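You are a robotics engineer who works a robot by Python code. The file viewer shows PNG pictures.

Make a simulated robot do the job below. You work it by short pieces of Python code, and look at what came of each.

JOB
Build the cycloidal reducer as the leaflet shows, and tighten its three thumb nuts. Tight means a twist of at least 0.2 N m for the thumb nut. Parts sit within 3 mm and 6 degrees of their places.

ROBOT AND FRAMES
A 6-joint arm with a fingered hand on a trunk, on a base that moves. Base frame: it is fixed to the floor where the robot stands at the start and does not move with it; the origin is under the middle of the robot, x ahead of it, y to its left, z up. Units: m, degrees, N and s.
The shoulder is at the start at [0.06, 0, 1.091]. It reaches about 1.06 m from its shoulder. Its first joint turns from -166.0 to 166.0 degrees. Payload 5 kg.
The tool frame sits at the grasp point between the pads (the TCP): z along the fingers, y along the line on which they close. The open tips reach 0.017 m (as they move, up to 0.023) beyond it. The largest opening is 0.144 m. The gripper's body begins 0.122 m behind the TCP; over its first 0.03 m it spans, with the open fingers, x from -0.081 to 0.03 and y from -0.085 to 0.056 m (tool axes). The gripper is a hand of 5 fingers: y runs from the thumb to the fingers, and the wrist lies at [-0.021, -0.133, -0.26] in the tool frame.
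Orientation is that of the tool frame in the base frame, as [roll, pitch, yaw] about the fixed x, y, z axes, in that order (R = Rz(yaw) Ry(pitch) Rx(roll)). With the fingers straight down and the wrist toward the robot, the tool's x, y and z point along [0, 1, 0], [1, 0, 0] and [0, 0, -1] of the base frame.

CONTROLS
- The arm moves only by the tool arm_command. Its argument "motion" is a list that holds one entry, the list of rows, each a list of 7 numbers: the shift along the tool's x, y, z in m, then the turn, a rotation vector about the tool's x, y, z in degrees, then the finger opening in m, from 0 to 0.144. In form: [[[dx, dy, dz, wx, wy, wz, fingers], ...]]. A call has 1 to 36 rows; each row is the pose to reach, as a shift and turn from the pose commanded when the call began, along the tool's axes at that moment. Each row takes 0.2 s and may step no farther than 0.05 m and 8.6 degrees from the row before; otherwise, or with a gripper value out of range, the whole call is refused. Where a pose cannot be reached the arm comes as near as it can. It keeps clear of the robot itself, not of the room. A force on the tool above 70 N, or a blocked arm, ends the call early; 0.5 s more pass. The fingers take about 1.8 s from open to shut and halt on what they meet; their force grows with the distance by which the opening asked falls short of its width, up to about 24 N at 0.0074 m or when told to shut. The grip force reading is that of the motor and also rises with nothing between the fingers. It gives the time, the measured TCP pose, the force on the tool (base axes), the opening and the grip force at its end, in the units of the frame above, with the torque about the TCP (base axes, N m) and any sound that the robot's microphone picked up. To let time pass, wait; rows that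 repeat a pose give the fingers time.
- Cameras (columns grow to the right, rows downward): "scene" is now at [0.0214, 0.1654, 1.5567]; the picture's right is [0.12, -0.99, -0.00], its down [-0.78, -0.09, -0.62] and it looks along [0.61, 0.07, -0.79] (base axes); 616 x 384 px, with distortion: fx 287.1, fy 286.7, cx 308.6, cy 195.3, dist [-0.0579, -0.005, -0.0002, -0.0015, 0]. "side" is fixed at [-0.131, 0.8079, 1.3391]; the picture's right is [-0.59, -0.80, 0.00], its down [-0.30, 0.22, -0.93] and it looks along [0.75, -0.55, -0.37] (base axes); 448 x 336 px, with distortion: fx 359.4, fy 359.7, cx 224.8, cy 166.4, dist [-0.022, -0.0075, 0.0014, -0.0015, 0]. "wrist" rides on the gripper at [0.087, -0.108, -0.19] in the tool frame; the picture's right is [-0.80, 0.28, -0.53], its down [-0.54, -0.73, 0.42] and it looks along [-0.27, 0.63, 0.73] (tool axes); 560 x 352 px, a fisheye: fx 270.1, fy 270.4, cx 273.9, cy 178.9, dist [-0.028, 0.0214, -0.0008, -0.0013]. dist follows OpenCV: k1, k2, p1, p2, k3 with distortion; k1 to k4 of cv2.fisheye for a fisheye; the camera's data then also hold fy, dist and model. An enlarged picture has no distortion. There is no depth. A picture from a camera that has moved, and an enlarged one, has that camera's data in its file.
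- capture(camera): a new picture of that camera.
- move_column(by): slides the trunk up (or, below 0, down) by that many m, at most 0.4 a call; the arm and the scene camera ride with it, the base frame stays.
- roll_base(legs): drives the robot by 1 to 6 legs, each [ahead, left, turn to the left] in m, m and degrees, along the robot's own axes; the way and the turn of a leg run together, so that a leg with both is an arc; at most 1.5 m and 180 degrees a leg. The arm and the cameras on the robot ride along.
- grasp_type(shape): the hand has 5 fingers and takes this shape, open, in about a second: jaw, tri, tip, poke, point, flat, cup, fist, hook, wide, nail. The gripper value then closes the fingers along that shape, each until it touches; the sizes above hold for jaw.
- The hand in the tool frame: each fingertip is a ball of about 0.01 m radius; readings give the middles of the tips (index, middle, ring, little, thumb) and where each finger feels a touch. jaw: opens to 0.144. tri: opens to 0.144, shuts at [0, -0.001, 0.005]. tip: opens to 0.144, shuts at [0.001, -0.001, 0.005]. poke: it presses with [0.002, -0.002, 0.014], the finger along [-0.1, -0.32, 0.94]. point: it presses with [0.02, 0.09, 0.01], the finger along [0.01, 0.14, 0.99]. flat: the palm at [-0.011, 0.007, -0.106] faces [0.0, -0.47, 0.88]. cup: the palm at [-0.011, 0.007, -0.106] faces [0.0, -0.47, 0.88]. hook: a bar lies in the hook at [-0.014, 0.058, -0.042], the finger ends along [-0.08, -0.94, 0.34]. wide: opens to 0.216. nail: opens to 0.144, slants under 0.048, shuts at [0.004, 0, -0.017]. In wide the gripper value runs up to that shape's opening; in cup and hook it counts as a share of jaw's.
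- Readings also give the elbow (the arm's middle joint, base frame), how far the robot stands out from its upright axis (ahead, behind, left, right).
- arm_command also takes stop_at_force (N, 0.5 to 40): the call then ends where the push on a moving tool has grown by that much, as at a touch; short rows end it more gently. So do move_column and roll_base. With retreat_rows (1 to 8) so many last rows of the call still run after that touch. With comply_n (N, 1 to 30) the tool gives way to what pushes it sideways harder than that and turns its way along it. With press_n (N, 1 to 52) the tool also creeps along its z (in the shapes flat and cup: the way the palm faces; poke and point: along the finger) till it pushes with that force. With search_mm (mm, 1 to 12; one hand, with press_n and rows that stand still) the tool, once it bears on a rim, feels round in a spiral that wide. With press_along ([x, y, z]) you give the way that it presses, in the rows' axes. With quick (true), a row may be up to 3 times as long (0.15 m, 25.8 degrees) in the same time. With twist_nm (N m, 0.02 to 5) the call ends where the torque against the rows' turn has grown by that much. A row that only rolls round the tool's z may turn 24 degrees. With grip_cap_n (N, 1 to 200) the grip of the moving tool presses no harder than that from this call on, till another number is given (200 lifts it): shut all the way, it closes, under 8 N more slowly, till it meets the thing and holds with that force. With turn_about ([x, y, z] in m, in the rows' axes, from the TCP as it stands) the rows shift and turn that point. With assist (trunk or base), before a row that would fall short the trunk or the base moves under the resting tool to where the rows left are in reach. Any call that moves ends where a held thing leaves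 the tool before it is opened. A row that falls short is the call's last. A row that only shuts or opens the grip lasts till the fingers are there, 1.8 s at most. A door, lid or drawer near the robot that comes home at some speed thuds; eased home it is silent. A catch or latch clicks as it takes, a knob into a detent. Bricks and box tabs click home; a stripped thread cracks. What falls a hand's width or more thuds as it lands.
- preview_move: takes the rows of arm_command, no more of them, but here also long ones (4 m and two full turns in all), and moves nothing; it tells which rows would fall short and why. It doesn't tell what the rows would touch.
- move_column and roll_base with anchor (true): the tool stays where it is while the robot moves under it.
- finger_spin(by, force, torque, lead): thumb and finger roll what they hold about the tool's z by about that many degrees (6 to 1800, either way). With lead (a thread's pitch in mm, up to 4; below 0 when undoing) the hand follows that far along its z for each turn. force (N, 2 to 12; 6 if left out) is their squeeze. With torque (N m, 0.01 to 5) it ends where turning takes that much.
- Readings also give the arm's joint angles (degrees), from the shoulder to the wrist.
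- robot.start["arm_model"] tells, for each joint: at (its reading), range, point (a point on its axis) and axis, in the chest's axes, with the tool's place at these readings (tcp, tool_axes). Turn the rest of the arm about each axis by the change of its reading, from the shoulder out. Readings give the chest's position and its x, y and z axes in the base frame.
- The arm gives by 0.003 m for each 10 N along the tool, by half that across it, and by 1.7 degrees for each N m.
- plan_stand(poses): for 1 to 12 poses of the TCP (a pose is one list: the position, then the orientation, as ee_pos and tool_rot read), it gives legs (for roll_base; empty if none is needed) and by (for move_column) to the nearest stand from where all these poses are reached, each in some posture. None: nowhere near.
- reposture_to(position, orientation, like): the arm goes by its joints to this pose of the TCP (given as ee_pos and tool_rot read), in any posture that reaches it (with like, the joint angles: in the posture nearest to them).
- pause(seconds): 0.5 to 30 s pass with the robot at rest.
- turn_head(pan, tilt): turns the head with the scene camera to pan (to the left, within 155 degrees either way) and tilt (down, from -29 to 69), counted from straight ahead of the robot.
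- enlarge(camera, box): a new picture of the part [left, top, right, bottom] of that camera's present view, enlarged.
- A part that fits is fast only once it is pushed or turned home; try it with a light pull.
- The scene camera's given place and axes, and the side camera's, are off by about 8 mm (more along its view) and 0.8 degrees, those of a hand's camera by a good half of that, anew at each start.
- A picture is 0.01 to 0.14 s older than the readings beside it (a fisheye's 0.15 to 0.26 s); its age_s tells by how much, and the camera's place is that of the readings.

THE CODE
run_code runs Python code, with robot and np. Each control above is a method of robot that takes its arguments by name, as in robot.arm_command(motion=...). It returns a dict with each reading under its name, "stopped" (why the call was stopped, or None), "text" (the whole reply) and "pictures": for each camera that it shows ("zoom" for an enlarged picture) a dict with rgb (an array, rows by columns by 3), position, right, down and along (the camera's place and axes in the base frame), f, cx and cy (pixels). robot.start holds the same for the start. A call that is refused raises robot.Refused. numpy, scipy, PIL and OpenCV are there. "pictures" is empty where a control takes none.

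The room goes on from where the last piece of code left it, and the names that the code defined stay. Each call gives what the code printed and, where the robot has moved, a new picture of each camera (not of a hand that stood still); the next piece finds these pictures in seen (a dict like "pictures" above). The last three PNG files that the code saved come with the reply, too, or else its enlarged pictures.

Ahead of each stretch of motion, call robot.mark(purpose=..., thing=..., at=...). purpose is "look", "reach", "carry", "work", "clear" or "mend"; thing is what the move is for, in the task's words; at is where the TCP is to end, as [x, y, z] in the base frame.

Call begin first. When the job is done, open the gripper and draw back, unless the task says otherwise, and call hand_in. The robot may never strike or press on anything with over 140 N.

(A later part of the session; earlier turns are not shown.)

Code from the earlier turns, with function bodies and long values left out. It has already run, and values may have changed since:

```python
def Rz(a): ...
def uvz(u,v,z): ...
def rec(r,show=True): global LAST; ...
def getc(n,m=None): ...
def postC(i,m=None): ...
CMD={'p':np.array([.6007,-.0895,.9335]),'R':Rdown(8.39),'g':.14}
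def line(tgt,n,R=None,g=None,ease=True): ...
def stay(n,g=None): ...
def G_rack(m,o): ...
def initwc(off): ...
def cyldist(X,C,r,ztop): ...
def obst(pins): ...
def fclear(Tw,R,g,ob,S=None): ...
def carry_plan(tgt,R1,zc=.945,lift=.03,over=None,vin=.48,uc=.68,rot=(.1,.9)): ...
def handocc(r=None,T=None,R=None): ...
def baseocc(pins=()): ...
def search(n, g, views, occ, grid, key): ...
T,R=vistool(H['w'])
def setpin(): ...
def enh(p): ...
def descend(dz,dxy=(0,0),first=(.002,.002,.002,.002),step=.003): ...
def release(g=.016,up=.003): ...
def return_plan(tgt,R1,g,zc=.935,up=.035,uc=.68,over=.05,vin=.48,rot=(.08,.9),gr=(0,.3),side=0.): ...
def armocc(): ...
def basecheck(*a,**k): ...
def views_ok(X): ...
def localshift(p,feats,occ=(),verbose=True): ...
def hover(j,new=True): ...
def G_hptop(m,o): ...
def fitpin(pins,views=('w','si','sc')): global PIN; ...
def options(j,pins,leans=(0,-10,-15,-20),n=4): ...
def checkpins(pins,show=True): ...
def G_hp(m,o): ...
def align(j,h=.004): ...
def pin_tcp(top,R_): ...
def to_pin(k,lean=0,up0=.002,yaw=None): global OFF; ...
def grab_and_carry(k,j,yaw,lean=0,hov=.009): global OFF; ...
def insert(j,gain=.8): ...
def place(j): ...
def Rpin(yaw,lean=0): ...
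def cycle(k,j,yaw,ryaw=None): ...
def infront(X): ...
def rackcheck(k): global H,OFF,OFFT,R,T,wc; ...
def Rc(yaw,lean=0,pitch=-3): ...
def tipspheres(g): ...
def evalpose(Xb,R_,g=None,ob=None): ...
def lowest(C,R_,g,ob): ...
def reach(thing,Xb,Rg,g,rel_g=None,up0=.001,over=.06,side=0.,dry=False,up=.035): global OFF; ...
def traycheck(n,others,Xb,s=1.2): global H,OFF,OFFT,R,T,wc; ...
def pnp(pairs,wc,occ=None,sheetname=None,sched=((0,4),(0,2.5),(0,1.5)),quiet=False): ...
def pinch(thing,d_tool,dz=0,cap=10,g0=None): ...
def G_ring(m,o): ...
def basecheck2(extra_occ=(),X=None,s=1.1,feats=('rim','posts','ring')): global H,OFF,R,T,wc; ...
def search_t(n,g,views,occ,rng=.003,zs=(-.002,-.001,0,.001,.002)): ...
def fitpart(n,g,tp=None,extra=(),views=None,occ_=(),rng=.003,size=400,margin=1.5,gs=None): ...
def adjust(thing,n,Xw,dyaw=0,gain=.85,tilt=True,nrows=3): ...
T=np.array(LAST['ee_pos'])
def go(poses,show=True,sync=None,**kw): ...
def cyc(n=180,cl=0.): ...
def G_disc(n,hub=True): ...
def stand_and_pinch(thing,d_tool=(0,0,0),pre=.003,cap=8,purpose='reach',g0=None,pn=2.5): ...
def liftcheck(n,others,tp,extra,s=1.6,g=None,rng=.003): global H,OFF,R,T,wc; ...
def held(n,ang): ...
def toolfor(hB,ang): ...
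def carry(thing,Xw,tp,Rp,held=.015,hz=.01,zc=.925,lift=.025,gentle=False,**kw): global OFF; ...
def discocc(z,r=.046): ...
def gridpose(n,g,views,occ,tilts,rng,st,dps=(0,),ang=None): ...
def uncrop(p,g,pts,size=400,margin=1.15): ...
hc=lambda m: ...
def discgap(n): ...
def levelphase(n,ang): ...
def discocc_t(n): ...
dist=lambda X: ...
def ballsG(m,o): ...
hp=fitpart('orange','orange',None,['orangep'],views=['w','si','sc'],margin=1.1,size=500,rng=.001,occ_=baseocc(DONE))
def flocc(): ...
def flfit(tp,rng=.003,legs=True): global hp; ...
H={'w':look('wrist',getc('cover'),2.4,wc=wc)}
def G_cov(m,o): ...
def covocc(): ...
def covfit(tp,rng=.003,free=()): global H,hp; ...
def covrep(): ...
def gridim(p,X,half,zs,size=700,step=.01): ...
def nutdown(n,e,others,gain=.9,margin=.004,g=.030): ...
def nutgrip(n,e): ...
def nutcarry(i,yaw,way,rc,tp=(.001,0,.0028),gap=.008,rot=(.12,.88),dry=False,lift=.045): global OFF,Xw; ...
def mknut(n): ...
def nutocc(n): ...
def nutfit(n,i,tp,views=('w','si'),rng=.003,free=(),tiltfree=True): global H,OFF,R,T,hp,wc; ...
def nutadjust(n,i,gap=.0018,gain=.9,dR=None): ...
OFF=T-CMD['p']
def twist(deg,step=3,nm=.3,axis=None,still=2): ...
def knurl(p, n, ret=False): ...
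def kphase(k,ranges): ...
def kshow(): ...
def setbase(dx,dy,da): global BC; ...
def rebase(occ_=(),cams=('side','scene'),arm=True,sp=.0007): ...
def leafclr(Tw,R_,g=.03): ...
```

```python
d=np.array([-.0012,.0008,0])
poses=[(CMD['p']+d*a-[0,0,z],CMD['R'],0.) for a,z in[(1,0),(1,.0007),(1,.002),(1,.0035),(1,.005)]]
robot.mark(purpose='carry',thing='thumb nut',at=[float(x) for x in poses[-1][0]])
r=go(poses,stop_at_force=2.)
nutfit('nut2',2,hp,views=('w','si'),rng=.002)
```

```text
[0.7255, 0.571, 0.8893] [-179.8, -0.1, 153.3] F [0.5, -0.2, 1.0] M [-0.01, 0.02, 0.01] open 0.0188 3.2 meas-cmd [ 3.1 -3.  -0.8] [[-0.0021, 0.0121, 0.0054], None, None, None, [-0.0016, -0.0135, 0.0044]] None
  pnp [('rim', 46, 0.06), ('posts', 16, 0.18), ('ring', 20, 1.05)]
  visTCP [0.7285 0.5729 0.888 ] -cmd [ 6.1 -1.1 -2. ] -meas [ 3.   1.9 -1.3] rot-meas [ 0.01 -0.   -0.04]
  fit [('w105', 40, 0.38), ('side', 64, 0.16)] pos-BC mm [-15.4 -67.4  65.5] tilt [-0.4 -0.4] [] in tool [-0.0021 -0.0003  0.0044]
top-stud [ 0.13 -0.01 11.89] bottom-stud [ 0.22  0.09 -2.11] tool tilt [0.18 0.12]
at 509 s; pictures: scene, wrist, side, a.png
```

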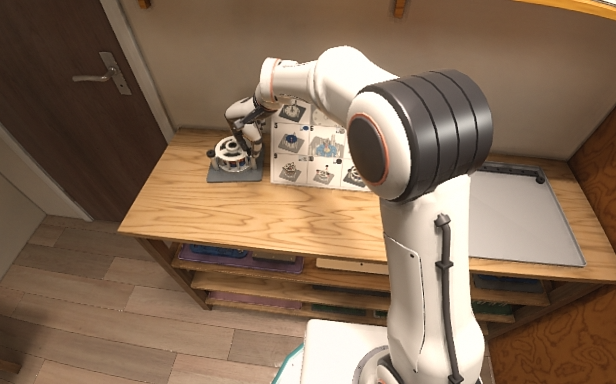

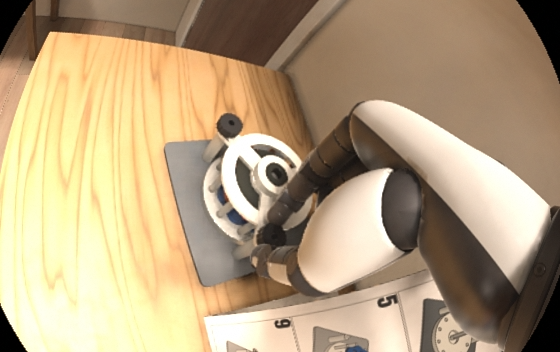

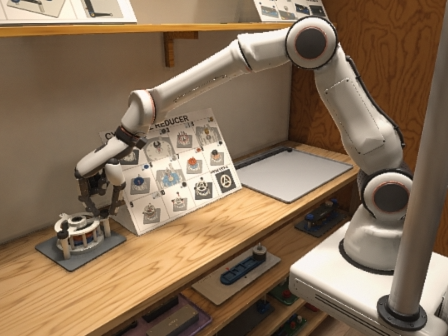

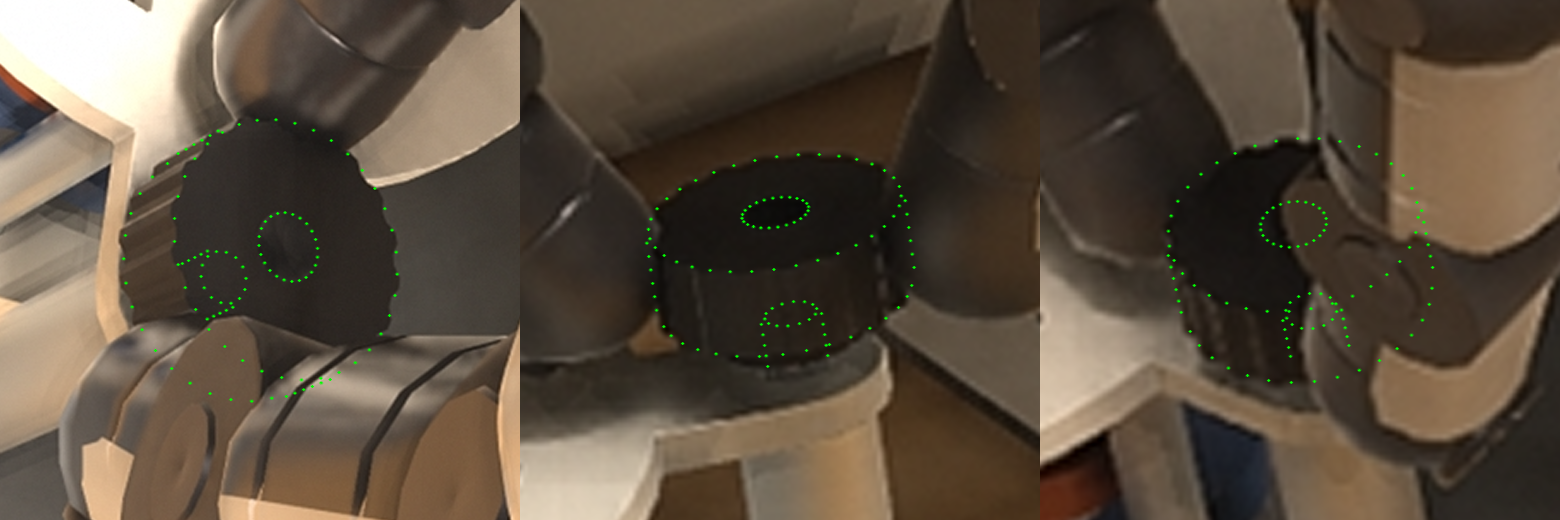

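```python
tgt=CMD['p']+CMD['R']@np.array([-.0023,0,.0006])
robot.mark(purpose='work',thing='thumb nut',at=[float(x) for x in tgt])
r=go([(CMD['p'].copy(),CMD['R'],.026),(tgt,CMD['R'],.026),(tgt,CMD['R'],.026)])
nutfit('nut2',2,None,views=('w','si'),rng=.001)
```

```text
[0.7277, 0.5714, 0.8884] [-179.8, -0.1, 153.3] F [-0.2, 0.5, 0.0] M [-0.02, 0.01, 0.0] open 0.0232 0.1 meas-cmd [ 3.3 -1.5 -1.1] None None
  pnp [('rim', 45, 0.05), ('posts', 17, 0.18), ('ring', 19, 1.02)]
  visTCP [0.7307 0.5719 0.8862] -cmd [ 6.2 -1.  -3.3] -meas [ 3.   0.5 -2.2] rot-meas [-0.03 -0.   -0.05]
  fit [('w106', 43, 0.36), ('side', 85, 0.17)] pos-BC mm [-15.7 -67.3  65.6] tilt [-0.4  0. ] [] in tool [ 0.0005 -0.0005  0.0024]
top-stud [-0.1   0.04 12.02] bottom-stud [ 0.    0.03 -1.98] tool tilt [0.17 0.16]
at 511 s; pictures: scene, wrist, side, a.png
```

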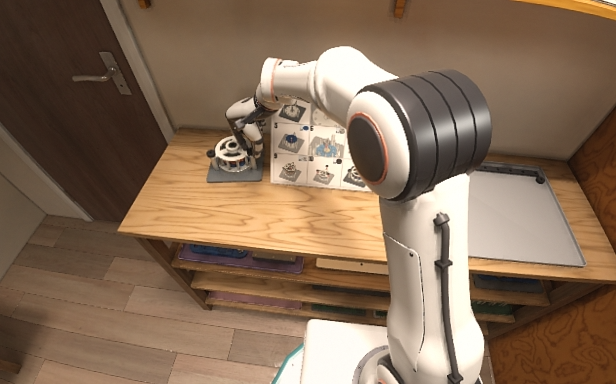

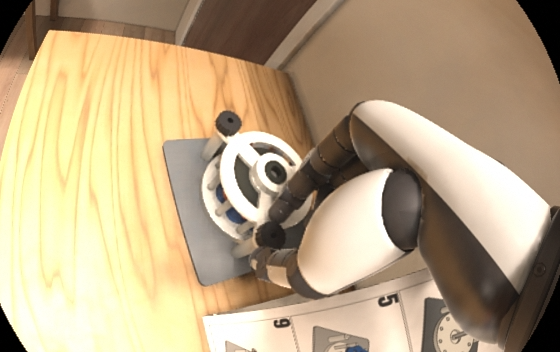

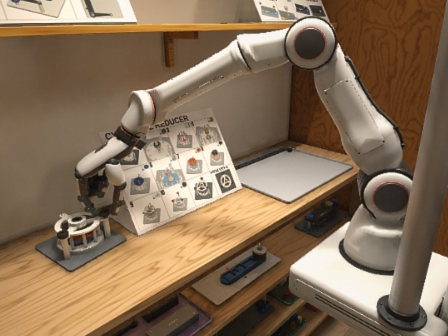

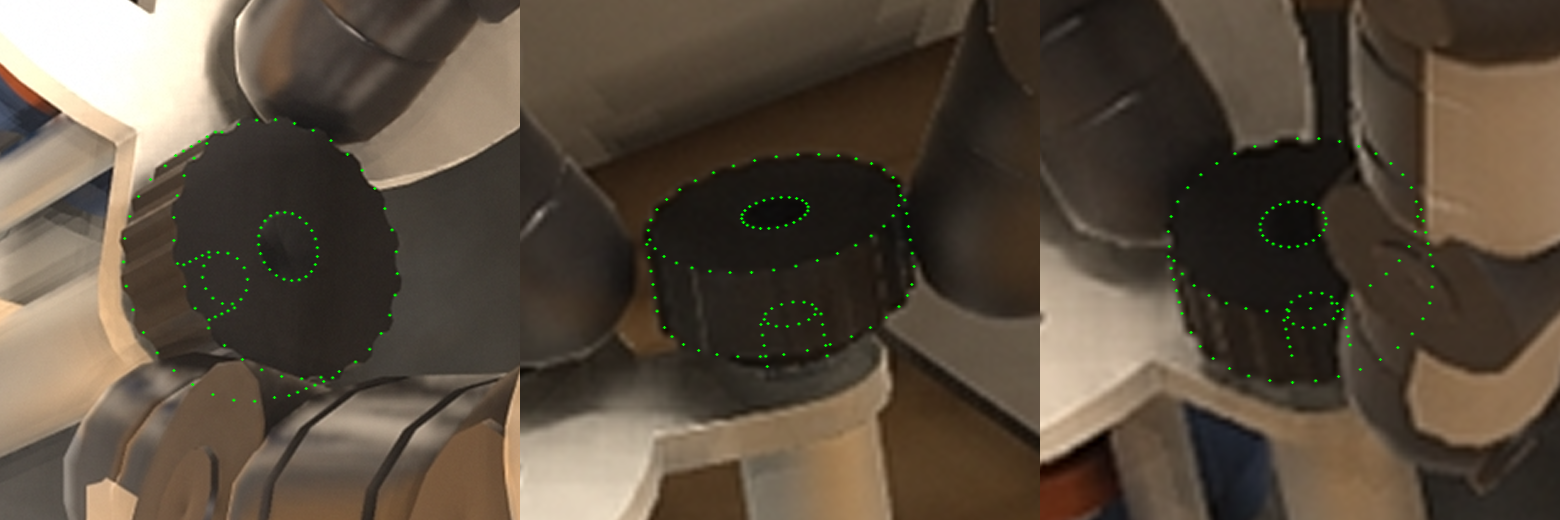

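```python
def spin(by,lead,force=6):
    z0=LAST['ee_pos'][2]
    robot.mark(purpose='work',thing='thumb nut',at=[float(x) for x in CMD['p']-[0,0,lead*by/360e3]])
    r=rec(robot.finger_spin(by=by,force=force,lead=lead),False)
    print({k:r.get(k) for k in('stopped','t','ee_pos','tool_rot','contact_force','moment','opening','fingers rolled','strokes','touch','sound')},r['fingertips'][0],r['fingertips'][4],'dz',round((r['ee_pos'][2]-z0)*1e3,1))
    CMD['p'][2]-=lead*r['fingers rolled']/360e3;CMD['g']=r['opening'];return r
r=spin(900,1.1)
nutfit('nut2',2,(.0005,-.0005,.003),views=('w','si'),rng=.0015)
```

```text
{'stopped': None, 't': 556.8, 'ee_pos': [0.7275, 0.5712, 0.8852], 'tool_rot': [-179.8, -0.1, 153.3], 'contact_force': [-0.3, -0.2, 0.3], 'moment': [0.01, 0.01, 0.0], 'opening': 0.0243, 'fingers rolled': 901.0, 'strokes': 22, 'touch': None, 'sound': None} [0.0079, 0.0226, 0.0054] [-0.0071, -0.0246, 0.0052] dz -3.2
  pnp [('rim', 45, 0.1), ('posts', 17, 0.16), ('ring', 21, 1.03)]
  visTCP [0.731  0.5722 0.8832] -cmd [ 6.6 -0.7 -3.5] -meas [ 3.5  1.  -2. ] rot-meas [-0.   -0.01 -0.04]
  fit [('w107', 56, 0.35), ('side', 81, 0.2)] pos-BC mm [-15.7 -67.3  61.8] tilt [-0.2 -0.4] [] in tool [ 0.0008 -0.0008  0.0032]
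top-stud [-0.14  0.09  8.25] bottom-stud [-0.08  0.19 -5.75] tool tilt [0.17 0.14]
at 557 s; pictures: scene, wrist, side, a.png
```

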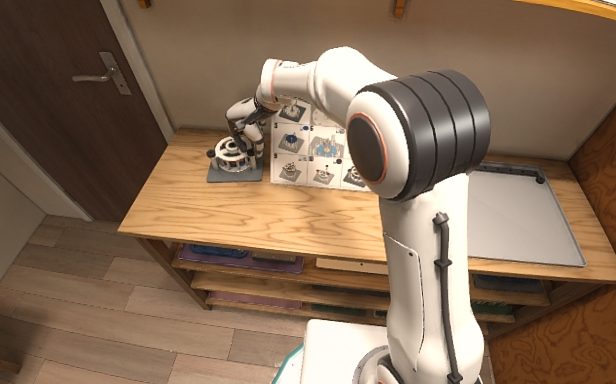

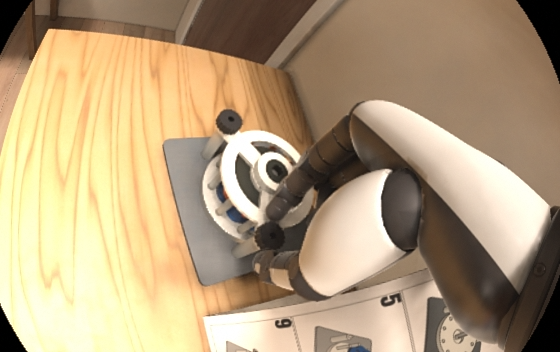

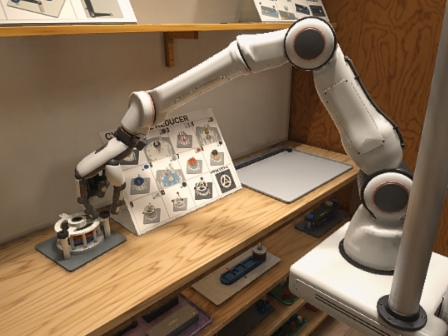

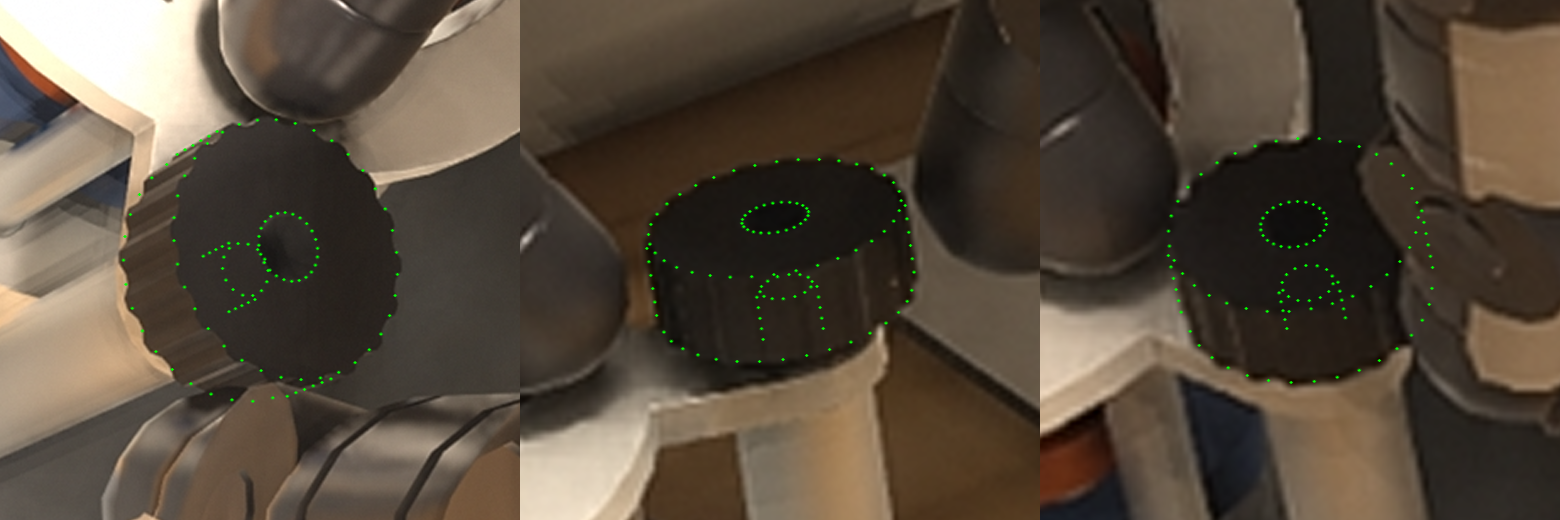

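```python
K=[knurl(H['w'],'nut2')]
robot.mark(purpose='work',thing='thumb nut',at=[float(x) for x in CMD['p']])
r=rec(robot.finger_spin(by=240,force=8),False)
print({k:r.get(k) for k in('stopped','t','ee_pos','tool_rot','contact_force','moment','opening','fingers rolled','strokes','touch','sound')},r['fingertips'][0],r['fingertips'][4]);CMD['g']=r['opening']
nutfit('nut2',2,None,views=('w','si'),rng=.001)
```

```text
{'stopped': 'it turns too hard, or the strokes slip, at about 0.22 N m', 't': 567.7, 'ee_pos': [0.7276, 0.5714, 0.8848], 'tool_rot': [-179.8, -0.1, 153.3], 'contact_force': [0.1, 0.2, 0.8], 'moment': [0.03, 0.02, 0.02], 'opening': 0.0277, 'fingers rolled': 152.0, 'strokes': 4, 'touch': [[0.0049, 0.0258, 0.0174], None, None, None, None], 'sound': None} [0.0014, 0.0238, 0.006] [-0.002, -0.026, 0.0048]
  pnp [('rim', 46, 0.1), ('posts', 17, 0.15), ('ring', 20, 0.77)]
  visTCP [0.7312 0.5725 0.883 ] -cmd [ 6.8 -0.4 -3.7] -meas [ 3.6  1.1 -1.8] rot-meas [-0.   -0.01 -0.04]
  fit [('w108', 43, 0.42), ('side', 87, 0.27)] pos-BC mm [-15.9 -67.2  61.6] tilt [-0.9 -0.9] [] in tool [ 0.0009 -0.0012  0.0032]
top-stud [-0.3   0.13  8.01] bottom-stud [-0.08  0.36 -5.99] tool tilt [0.17 0.14]
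at 568 s; pictures: scene, wrist, side, a.png
```

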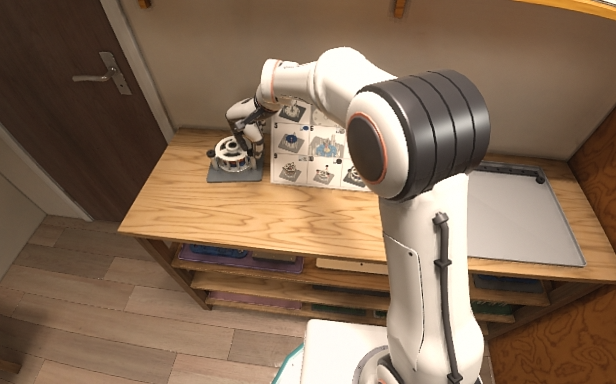

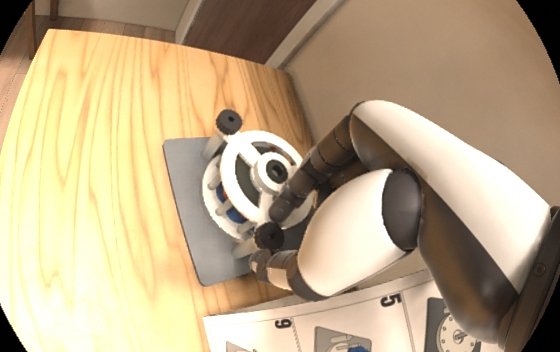

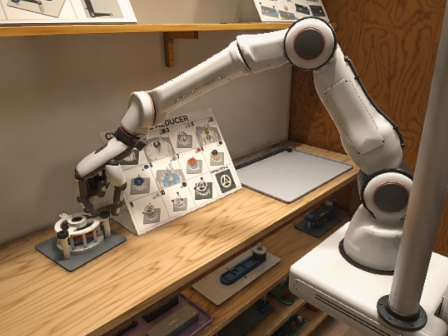

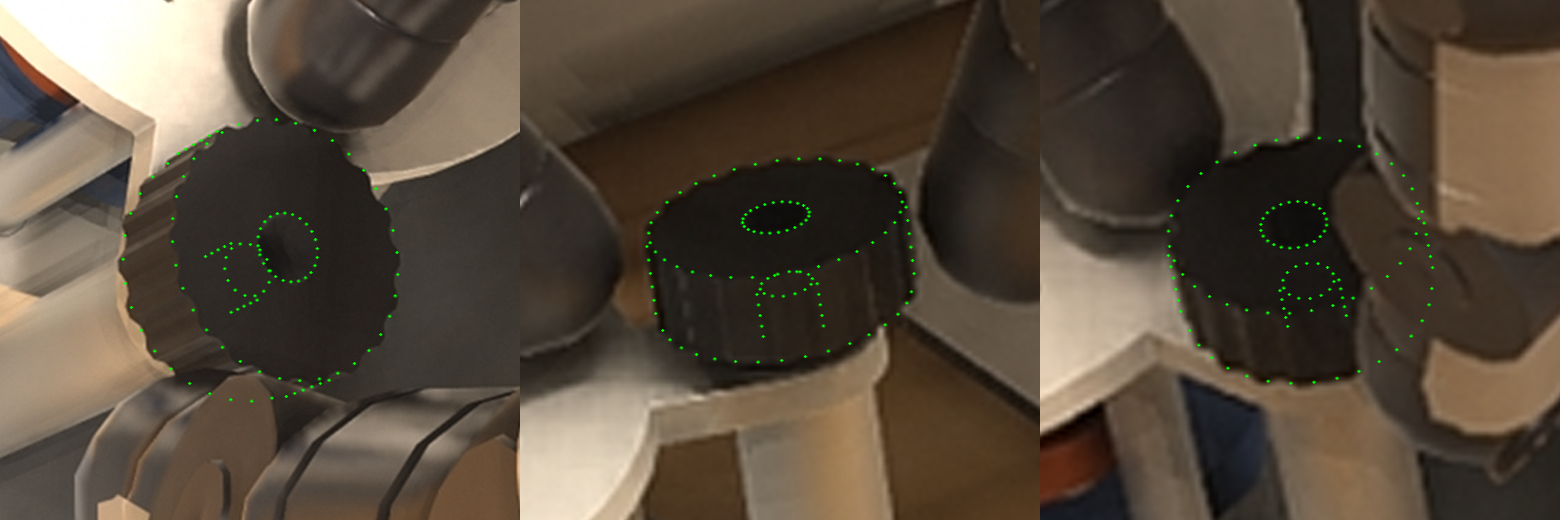

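```python
N=np.r_[(getc('nut2')[:2]+postC(2)[:2])/2,getc('nut2')[2]]
Rt=Rc(66,-3,-3);nail=np.array([.0049,.0258,.0174])
znail=(T+R@nail)[2];Tt=N-Rt@np.array([.0005,-.0003,.0055]);Tt[2]=znail+.0002-(Rt@nail)[2]
print('contacts below top',[round((N[2]-(Tt+Rt@np.array(c))[2])*1e3,1) for c in((.001,.02,.0058),(0,-.021,.0042))],leafclr(Tt,Rt),[leafclr(Tt,Rz(-a)@Rt)[0] for a in(6,12,18,24)])
pc=Tt-OFF
poses=line(pc,3,Rt,.028);poses=[(p+[0,0,.0008*(k<2)],R_,g) for k,(p,R_,g) in enumerate(poses)]+[(pc,Rt,.028)]
robot.mark(purpose='work',thing='thumb nut',at=[float(x) for x in pc])
r=go(poses,stop_at_force=5)
nutfit('nut2',2,None,views=('w','si'),rng=.001)
```

```text
contacts below top [np.float64(2.6), np.float64(3.1)] (np.float64(15.5), [-0.062, -0.02, -0.138]) [np.float64(17.0), np.float64(12.4), np.float64(8.4), np.float64(5.5)]
 [0.7274, 0.5711, 0.8848] [176.9, 3.3, 164.3] F [-0.2, 1.0, -0.3] M [-0.01, 0.04, -0.02] open 0.0277 0.1 meas-cmd [ 4.  -1.  -0.9] None None
  pnp [('rim', 45, 0.12), ('posts', 10, 1.18), ('ring', 13, 1.15)]
  visTCP [0.7321 0.5709 0.8823] -cmd [ 8.7 -1.2 -3.4] -meas [ 4.7 -0.2 -2.5] rot-meas [-0.03 -0.   -0.04]
  fit [('w109', 45, 0.5), ('side', 80, 0.3)] pos-BC mm [-13.9 -67.7  60.7] tilt [0.2 0.1] [] in tool [0.0006 0.0002 0.0034]
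top-stud [ 1.67 -0.33  7.09] bottom-stud [ 1.63 -0.36 -6.91] tool tilt [-4.01 -2.06]
at 569 s; pictures: scene, wrist, side, a.png
```

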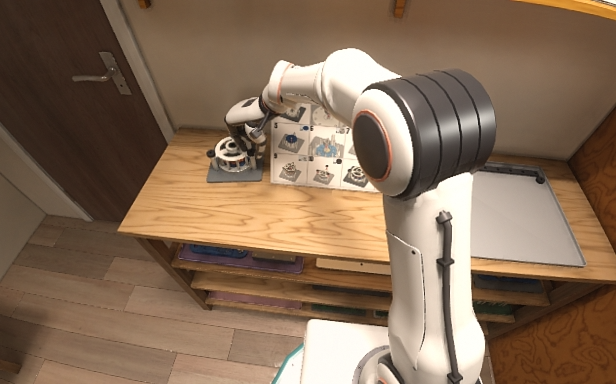

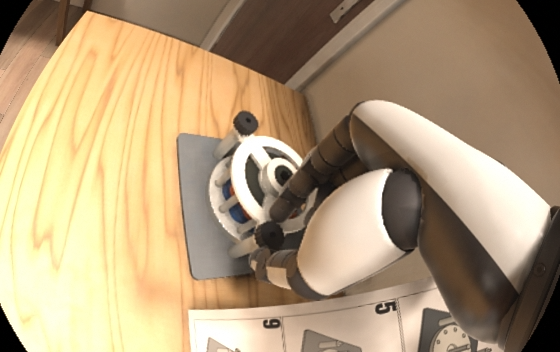

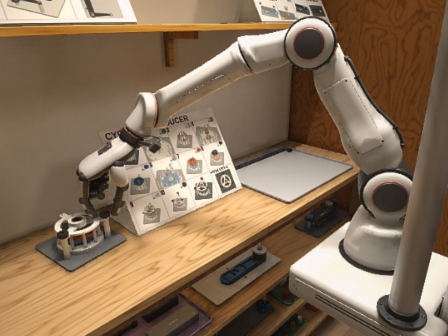

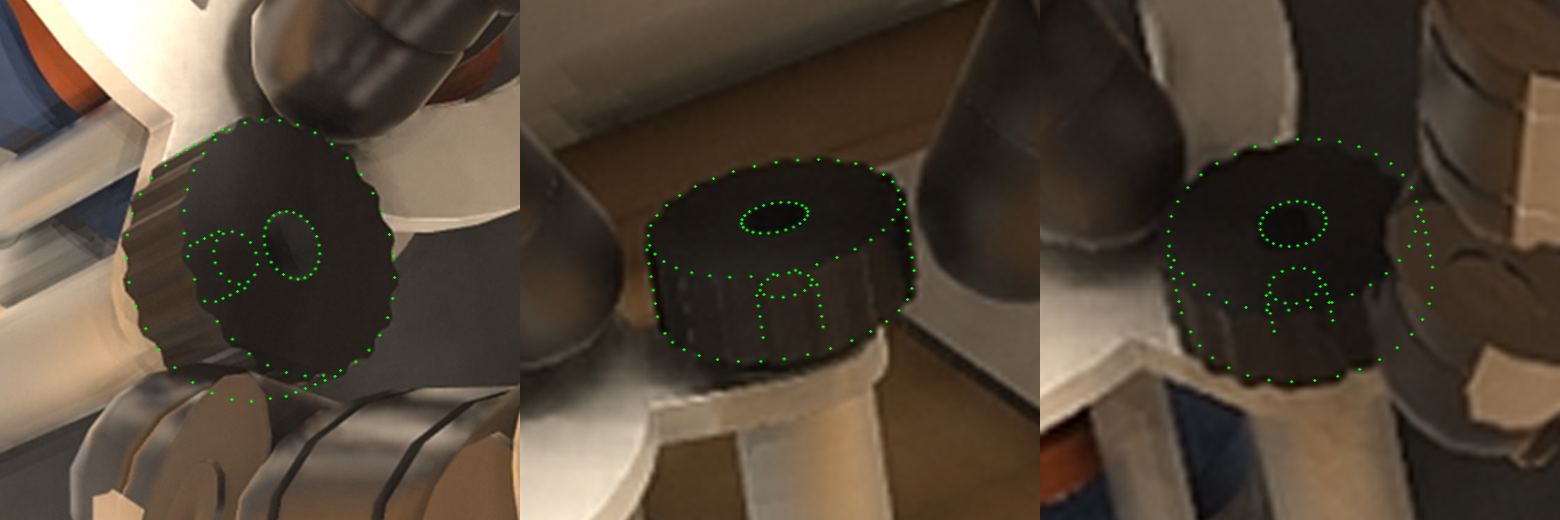

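```python
robot.mark(purpose='work',thing='thumb nut',at=[float(x) for x in CMD['p']])
tgt=CMD['p']-[0,0,.0005]
r=go([(tgt,CMD['R'],0.)]*2,grip_cap_n=200);print(r['fingertips'][0],r['fingertips'][4])
nutfit('nut2',2,None,views=('w','si'),rng=.001);K=[knurl(H['w'],'nut2')]
```

```text
[0.7273, 0.5715, 0.8844] [176.9, 3.1, 164.1] F [-0.1, -2.0, 2.2] M [0.0, 0.01, -0.01] open 0.0194 24.0 meas-cmd [ 3.9 -0.6 -0.8] [[0.0012, 0.013, 0.0057], None, None, None, [-0.0006, -0.0142, 0.0052]] None
[0.0008, 0.0186, 0.0048] [-0.0003, -0.0219, 0.0052]
  pnp [('rim', 46, 0.08), ('posts', 17, 0.3), ('ring', 20, 0.64)]
  visTCP [0.7312 0.5723 0.8817] -cmd [ 7.8  0.2 -3.5] -meas [ 3.9  0.8 -2.7] rot-meas [-0.01 -0.01 -0.04]
  fit [('w110', 44, 0.31), ('side', 59, 0.24)] pos-BC mm [-15.7 -67.4  61.4] tilt [-0.2 -1. ] [] in tool [ 0.001  -0.0011  0.002 ]
top-stud [-0.09 -0.08  7.82] bottom-stud [-0.03  0.17 -6.18] tool tilt [-3.84 -2.12]
at 570 s; pictures: scene, wrist, side, a.png
```

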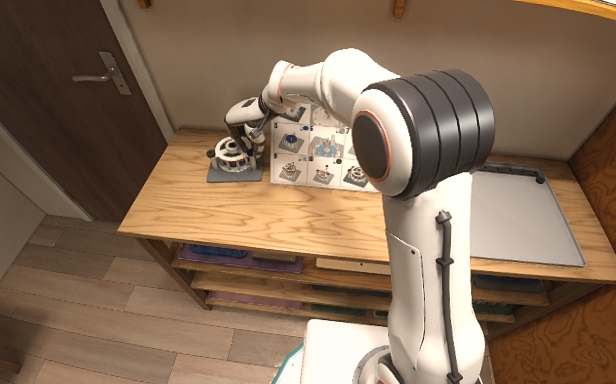

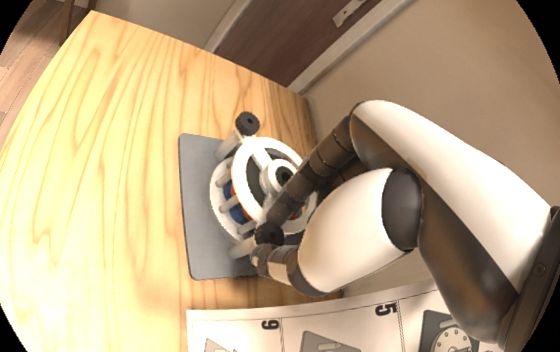

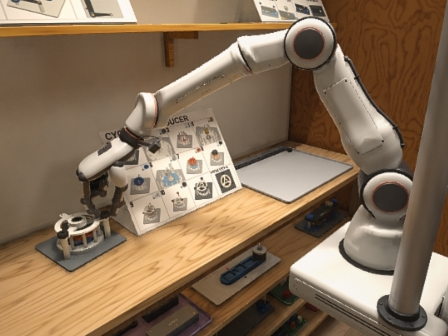

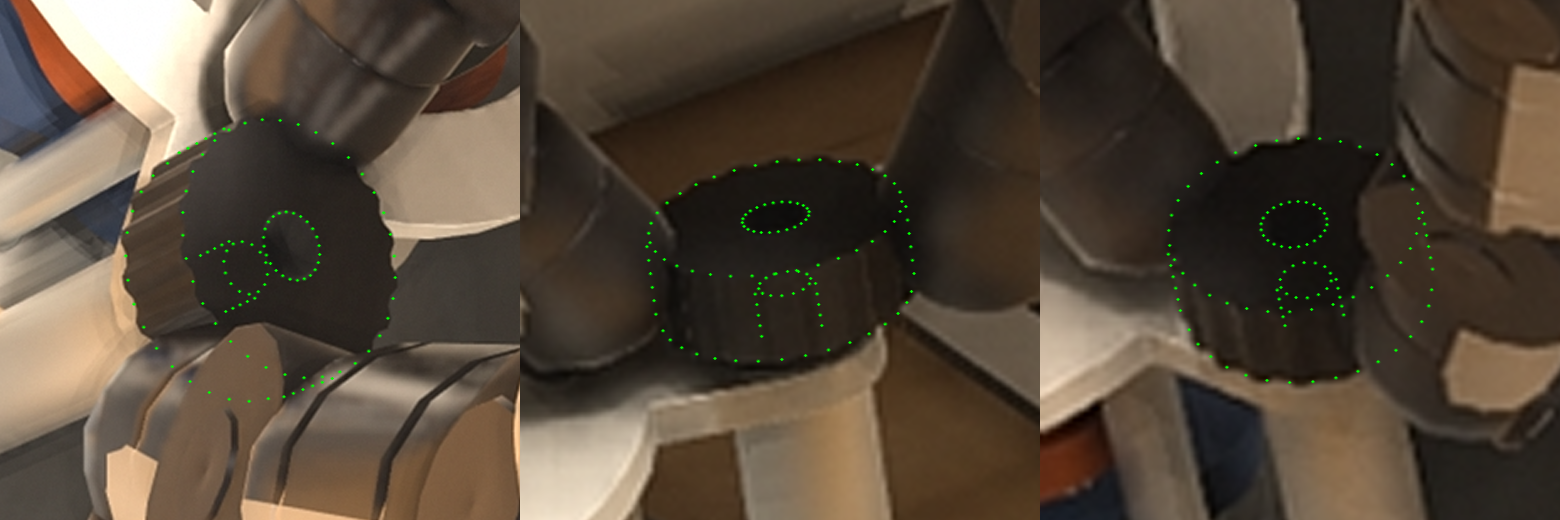

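```python
r=twist(15,step=2.5,nm=.3,axis=np.r_[postC(2)[:2],getc('nut2')[2]])
nutfit('nut2',2,None,views=('w','si'),rng=.001);K.append(knurl(H['w'],'nut2'));kshow()
print([kphase(k,[(300,360),(130,190)]) for k in K],leafclr(T,R,.02))
```

```text
[0.7271, 0.5697, 0.8834] [177.0, 3.0, 149.4] F [0.9, -0.1, 2.9] M [0.04, -0.04, 0.1] open 0.0176 24.2 meas-cmd [ 3.6 -2.1 -1.8] [[0.0018, 0.0125, 0.0063], None, None, None, [0.0022, -0.0126, 0.0038]] None
None [0.0028, 0.017, 0.0049] [0.0032, -0.0183, 0.0037] [-0.35, 0.58, 0.75]
  pnp [('rim', 49, 0.11), ('posts', 17, 0.27), ('ring', 22, 0.68)]
  visTCP [0.7305 0.5715 0.8816] -cmd [ 7.  -0.3 -3.6] -meas [ 3.4  1.8 -1.8] rot-meas [-0.   -0.01 -0.04]
  fit [('w111', 31, 0.33), ('side', 53, 0.25)] pos-BC mm [-16.4 -67.2  61.8] tilt [-0.1  0.5] [] in tool [ 0.0013 -0.0005  0.0016]
top-stud [-0.8   0.11  8.21] bottom-stud [-0.77 -0.   -5.79] tool tilt [-4.12 -1.05]
[[np.float64(6.2), np.float64(10.9)], [np.float64(6.4), np.float64(9.9)]] (np.float64(10.1), [-0.056, 0.0, -0.07])
at 572 s; pictures: scene, wrist, side, a.png, b.png
```

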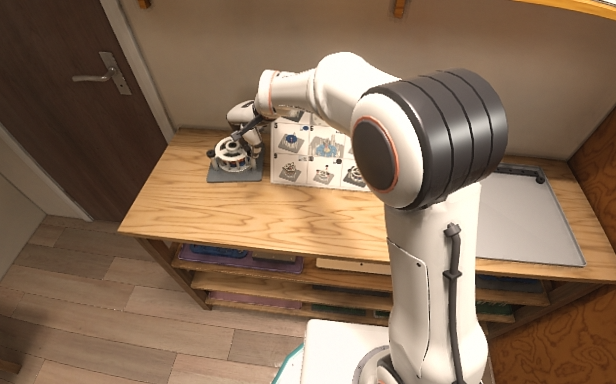

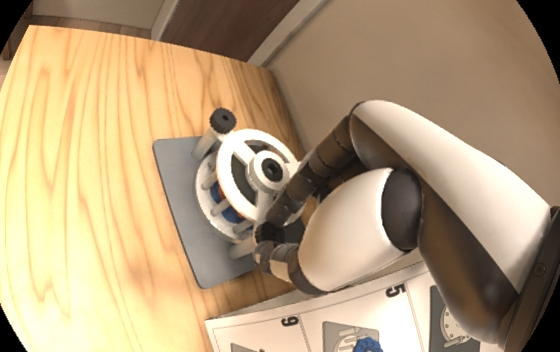

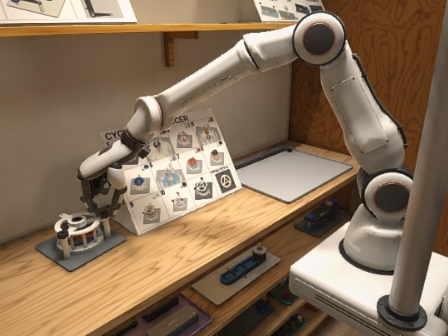

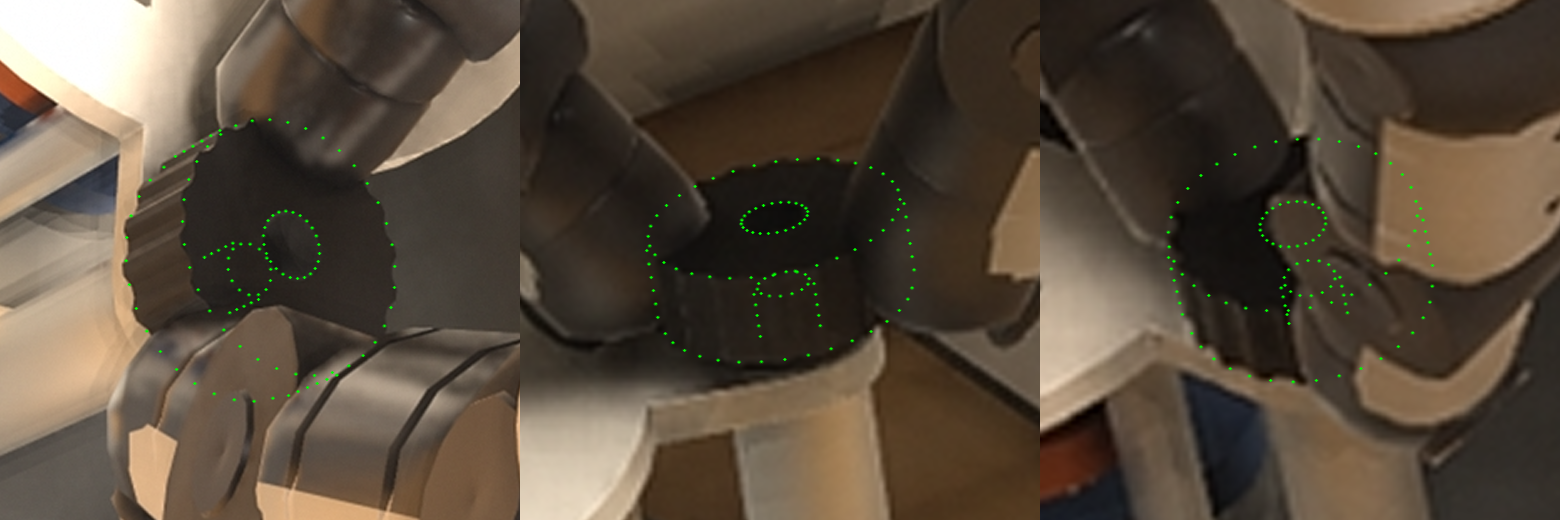

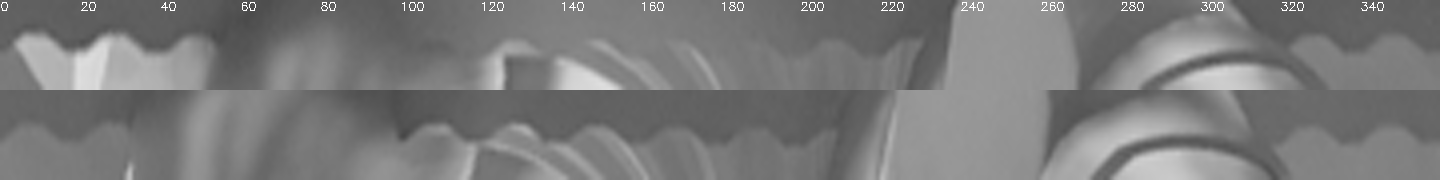

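```python
robot.mark(purpose='work',thing='thumb nut',at=[float(x) for x in CMD['p']])
r=go(stay(2,.027));print(r['fingertips'][0],r['fingertips'][4])
nutfit('nut2',2,None,views=('w','si'),rng=.001);K.append(knurl(H['w'],'nut2'))
print([kphase(k,[(320,360),(130,190)]) for k in K])
```

```text
[0.7266, 0.5691, 0.8828] [177.0, 3.0, 149.3] F [-0.3, -0.4, 2.0] M [0.05, -0.03, 0.07] open 0.0271 0.0 meas-cmd [ 3.1 -2.7 -2.4] [[0.0051, 0.0235, 0.017], None, None, None, None] None
[0.0011, 0.0214, 0.0047] [0.0022, -0.0224, 0.004]
  pnp [('rim', 49, 0.13), ('posts', 17, 0.19), ('ring', 22, 0.82)]
  visTCP [0.7303 0.5706 0.8807] -cmd [ 6.7 -1.2 -4.5] -meas [ 3.7  1.5 -2.1] rot-meas [-0.03 -0.02 -0.06]
  fit [('w112', 43, 0.31), ('side', 65, 0.35)] pos-BC mm [-16.5 -67.4  61.8] tilt [-1.5 -0.5] [] in tool [0.0016 0.0003 0.0007]
top-stud [-0.97 -0.02  8.23] bottom-stud [-0.61  0.1  -5.76] tool tilt [-4.12 -1.01]
[[np.float64(8.4), np.float64(10.9)], [np.float64(7.3), np.float64(9.9)], [np.float64(8.1), np.float64(9.7)]]
at 574 s; pictures: scene, wrist, side, a.png
```

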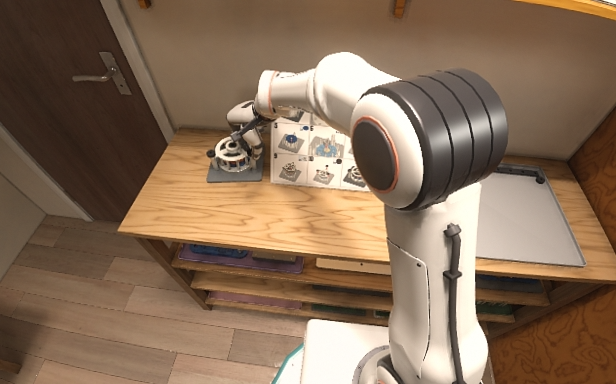

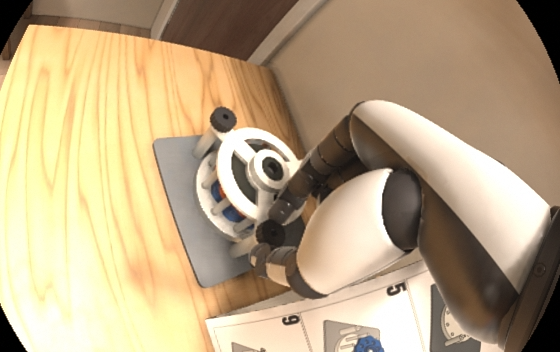

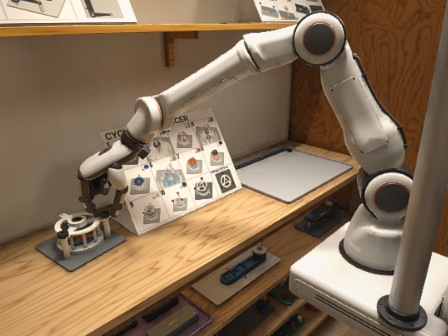

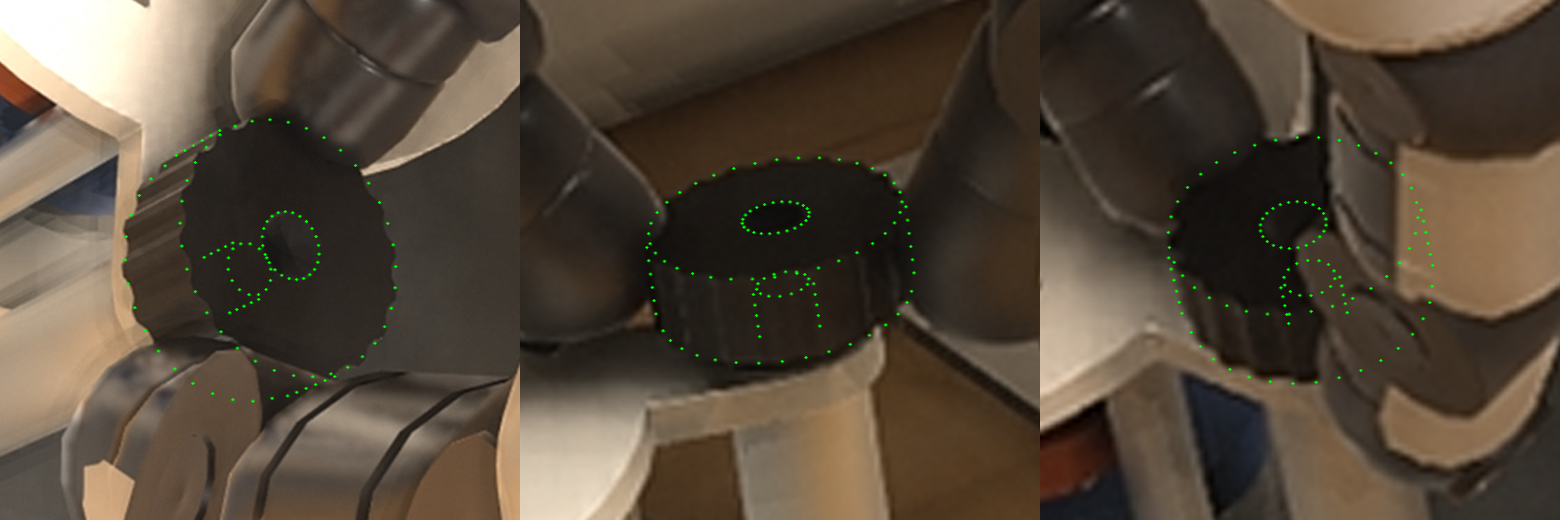

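```python
tgt=CMD['p']+CMD['R']@np.array([.0008,0,0])+[0,0,.001]
robot.mark(purpose='work',thing='thumb nut',at=[float(x) for x in tgt])
r=go([(tgt,CMD['R'],.027)]*2)
r=rec(robot.finger_spin(by=80,force=12),False)
print({k:r.get(k) for k in('stopped','t','ee_pos','tool_rot','contact_force','moment','opening','fingers rolled','strokes','touch','sound')},r['fingertips'][0],r['fingertips'][4]);CMD['g']=r['opening']
nutfit('nut2',2,None,views=('w','si'),rng=.001);K.append(knurl(H['w'],'nut2'));kshow()
print([kphase(k,[(320,360),(130,190)]) for k in K])
```

```text
[0.7266, 0.5689, 0.8829] [177.0, 3.0, 149.3] F [-0.8, 0.0, 0.6] M [-0.01, 0.0, 0.02] open 0.0273 0.0 meas-cmd [ 3.8 -3.3 -3.3] [[0.005, 0.0229, 0.0172], None, None, None, None] None
{'stopped': 'it turns too hard, or the strokes slip, at about 0.33 N m', 't': 581.1, 'ee_pos': [0.7269, 0.5686, 0.8834], 'tool_rot': [177.2, 2.9, 149.4], 'contact_force': [0.6, 0.6, -0.3], 'moment': [-0.02, 0.07, -0.02], 'opening': 0.0274, 'fingers rolled': 59.0, 'strokes': 2, 'touch': None, 'sound': None} [0.0033, 0.0242, 0.0056] [-0.002, -0.0248, 0.0032]
  pnp [('rim', 49, 0.08), ('posts', 20, 0.21), ('ring', 18, 1.04)]
  visTCP [0.7309 0.5698 0.8818] -cmd [ 8.1 -2.5 -4.3] -meas [ 4.   1.2 -1.6] rot-meas [-0.01 -0.01 -0.03]
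  fit [('w113', 48, 0.37), ('side', 82, 0.31)] pos-BC mm [-15.8 -67.3  61.6] tilt [-1.5 -1. ] [] in tool [0.002  0.0011 0.0021]
top-stud [-0.27  0.03  7.97] bottom-stud [ 0.09  0.28 -6.03] tool tilt [-3.93 -0.93]
[[np.float64(8.4), np.float64(10.9)], [np.float64(7.3), np.float64(9.9)], [np.float64(8.1), np.float64(9.7)], [np.float64(17.9), np.float64(0.3)]]
at 581 s; pictures: scene, wrist, side, a.png, b.png
```

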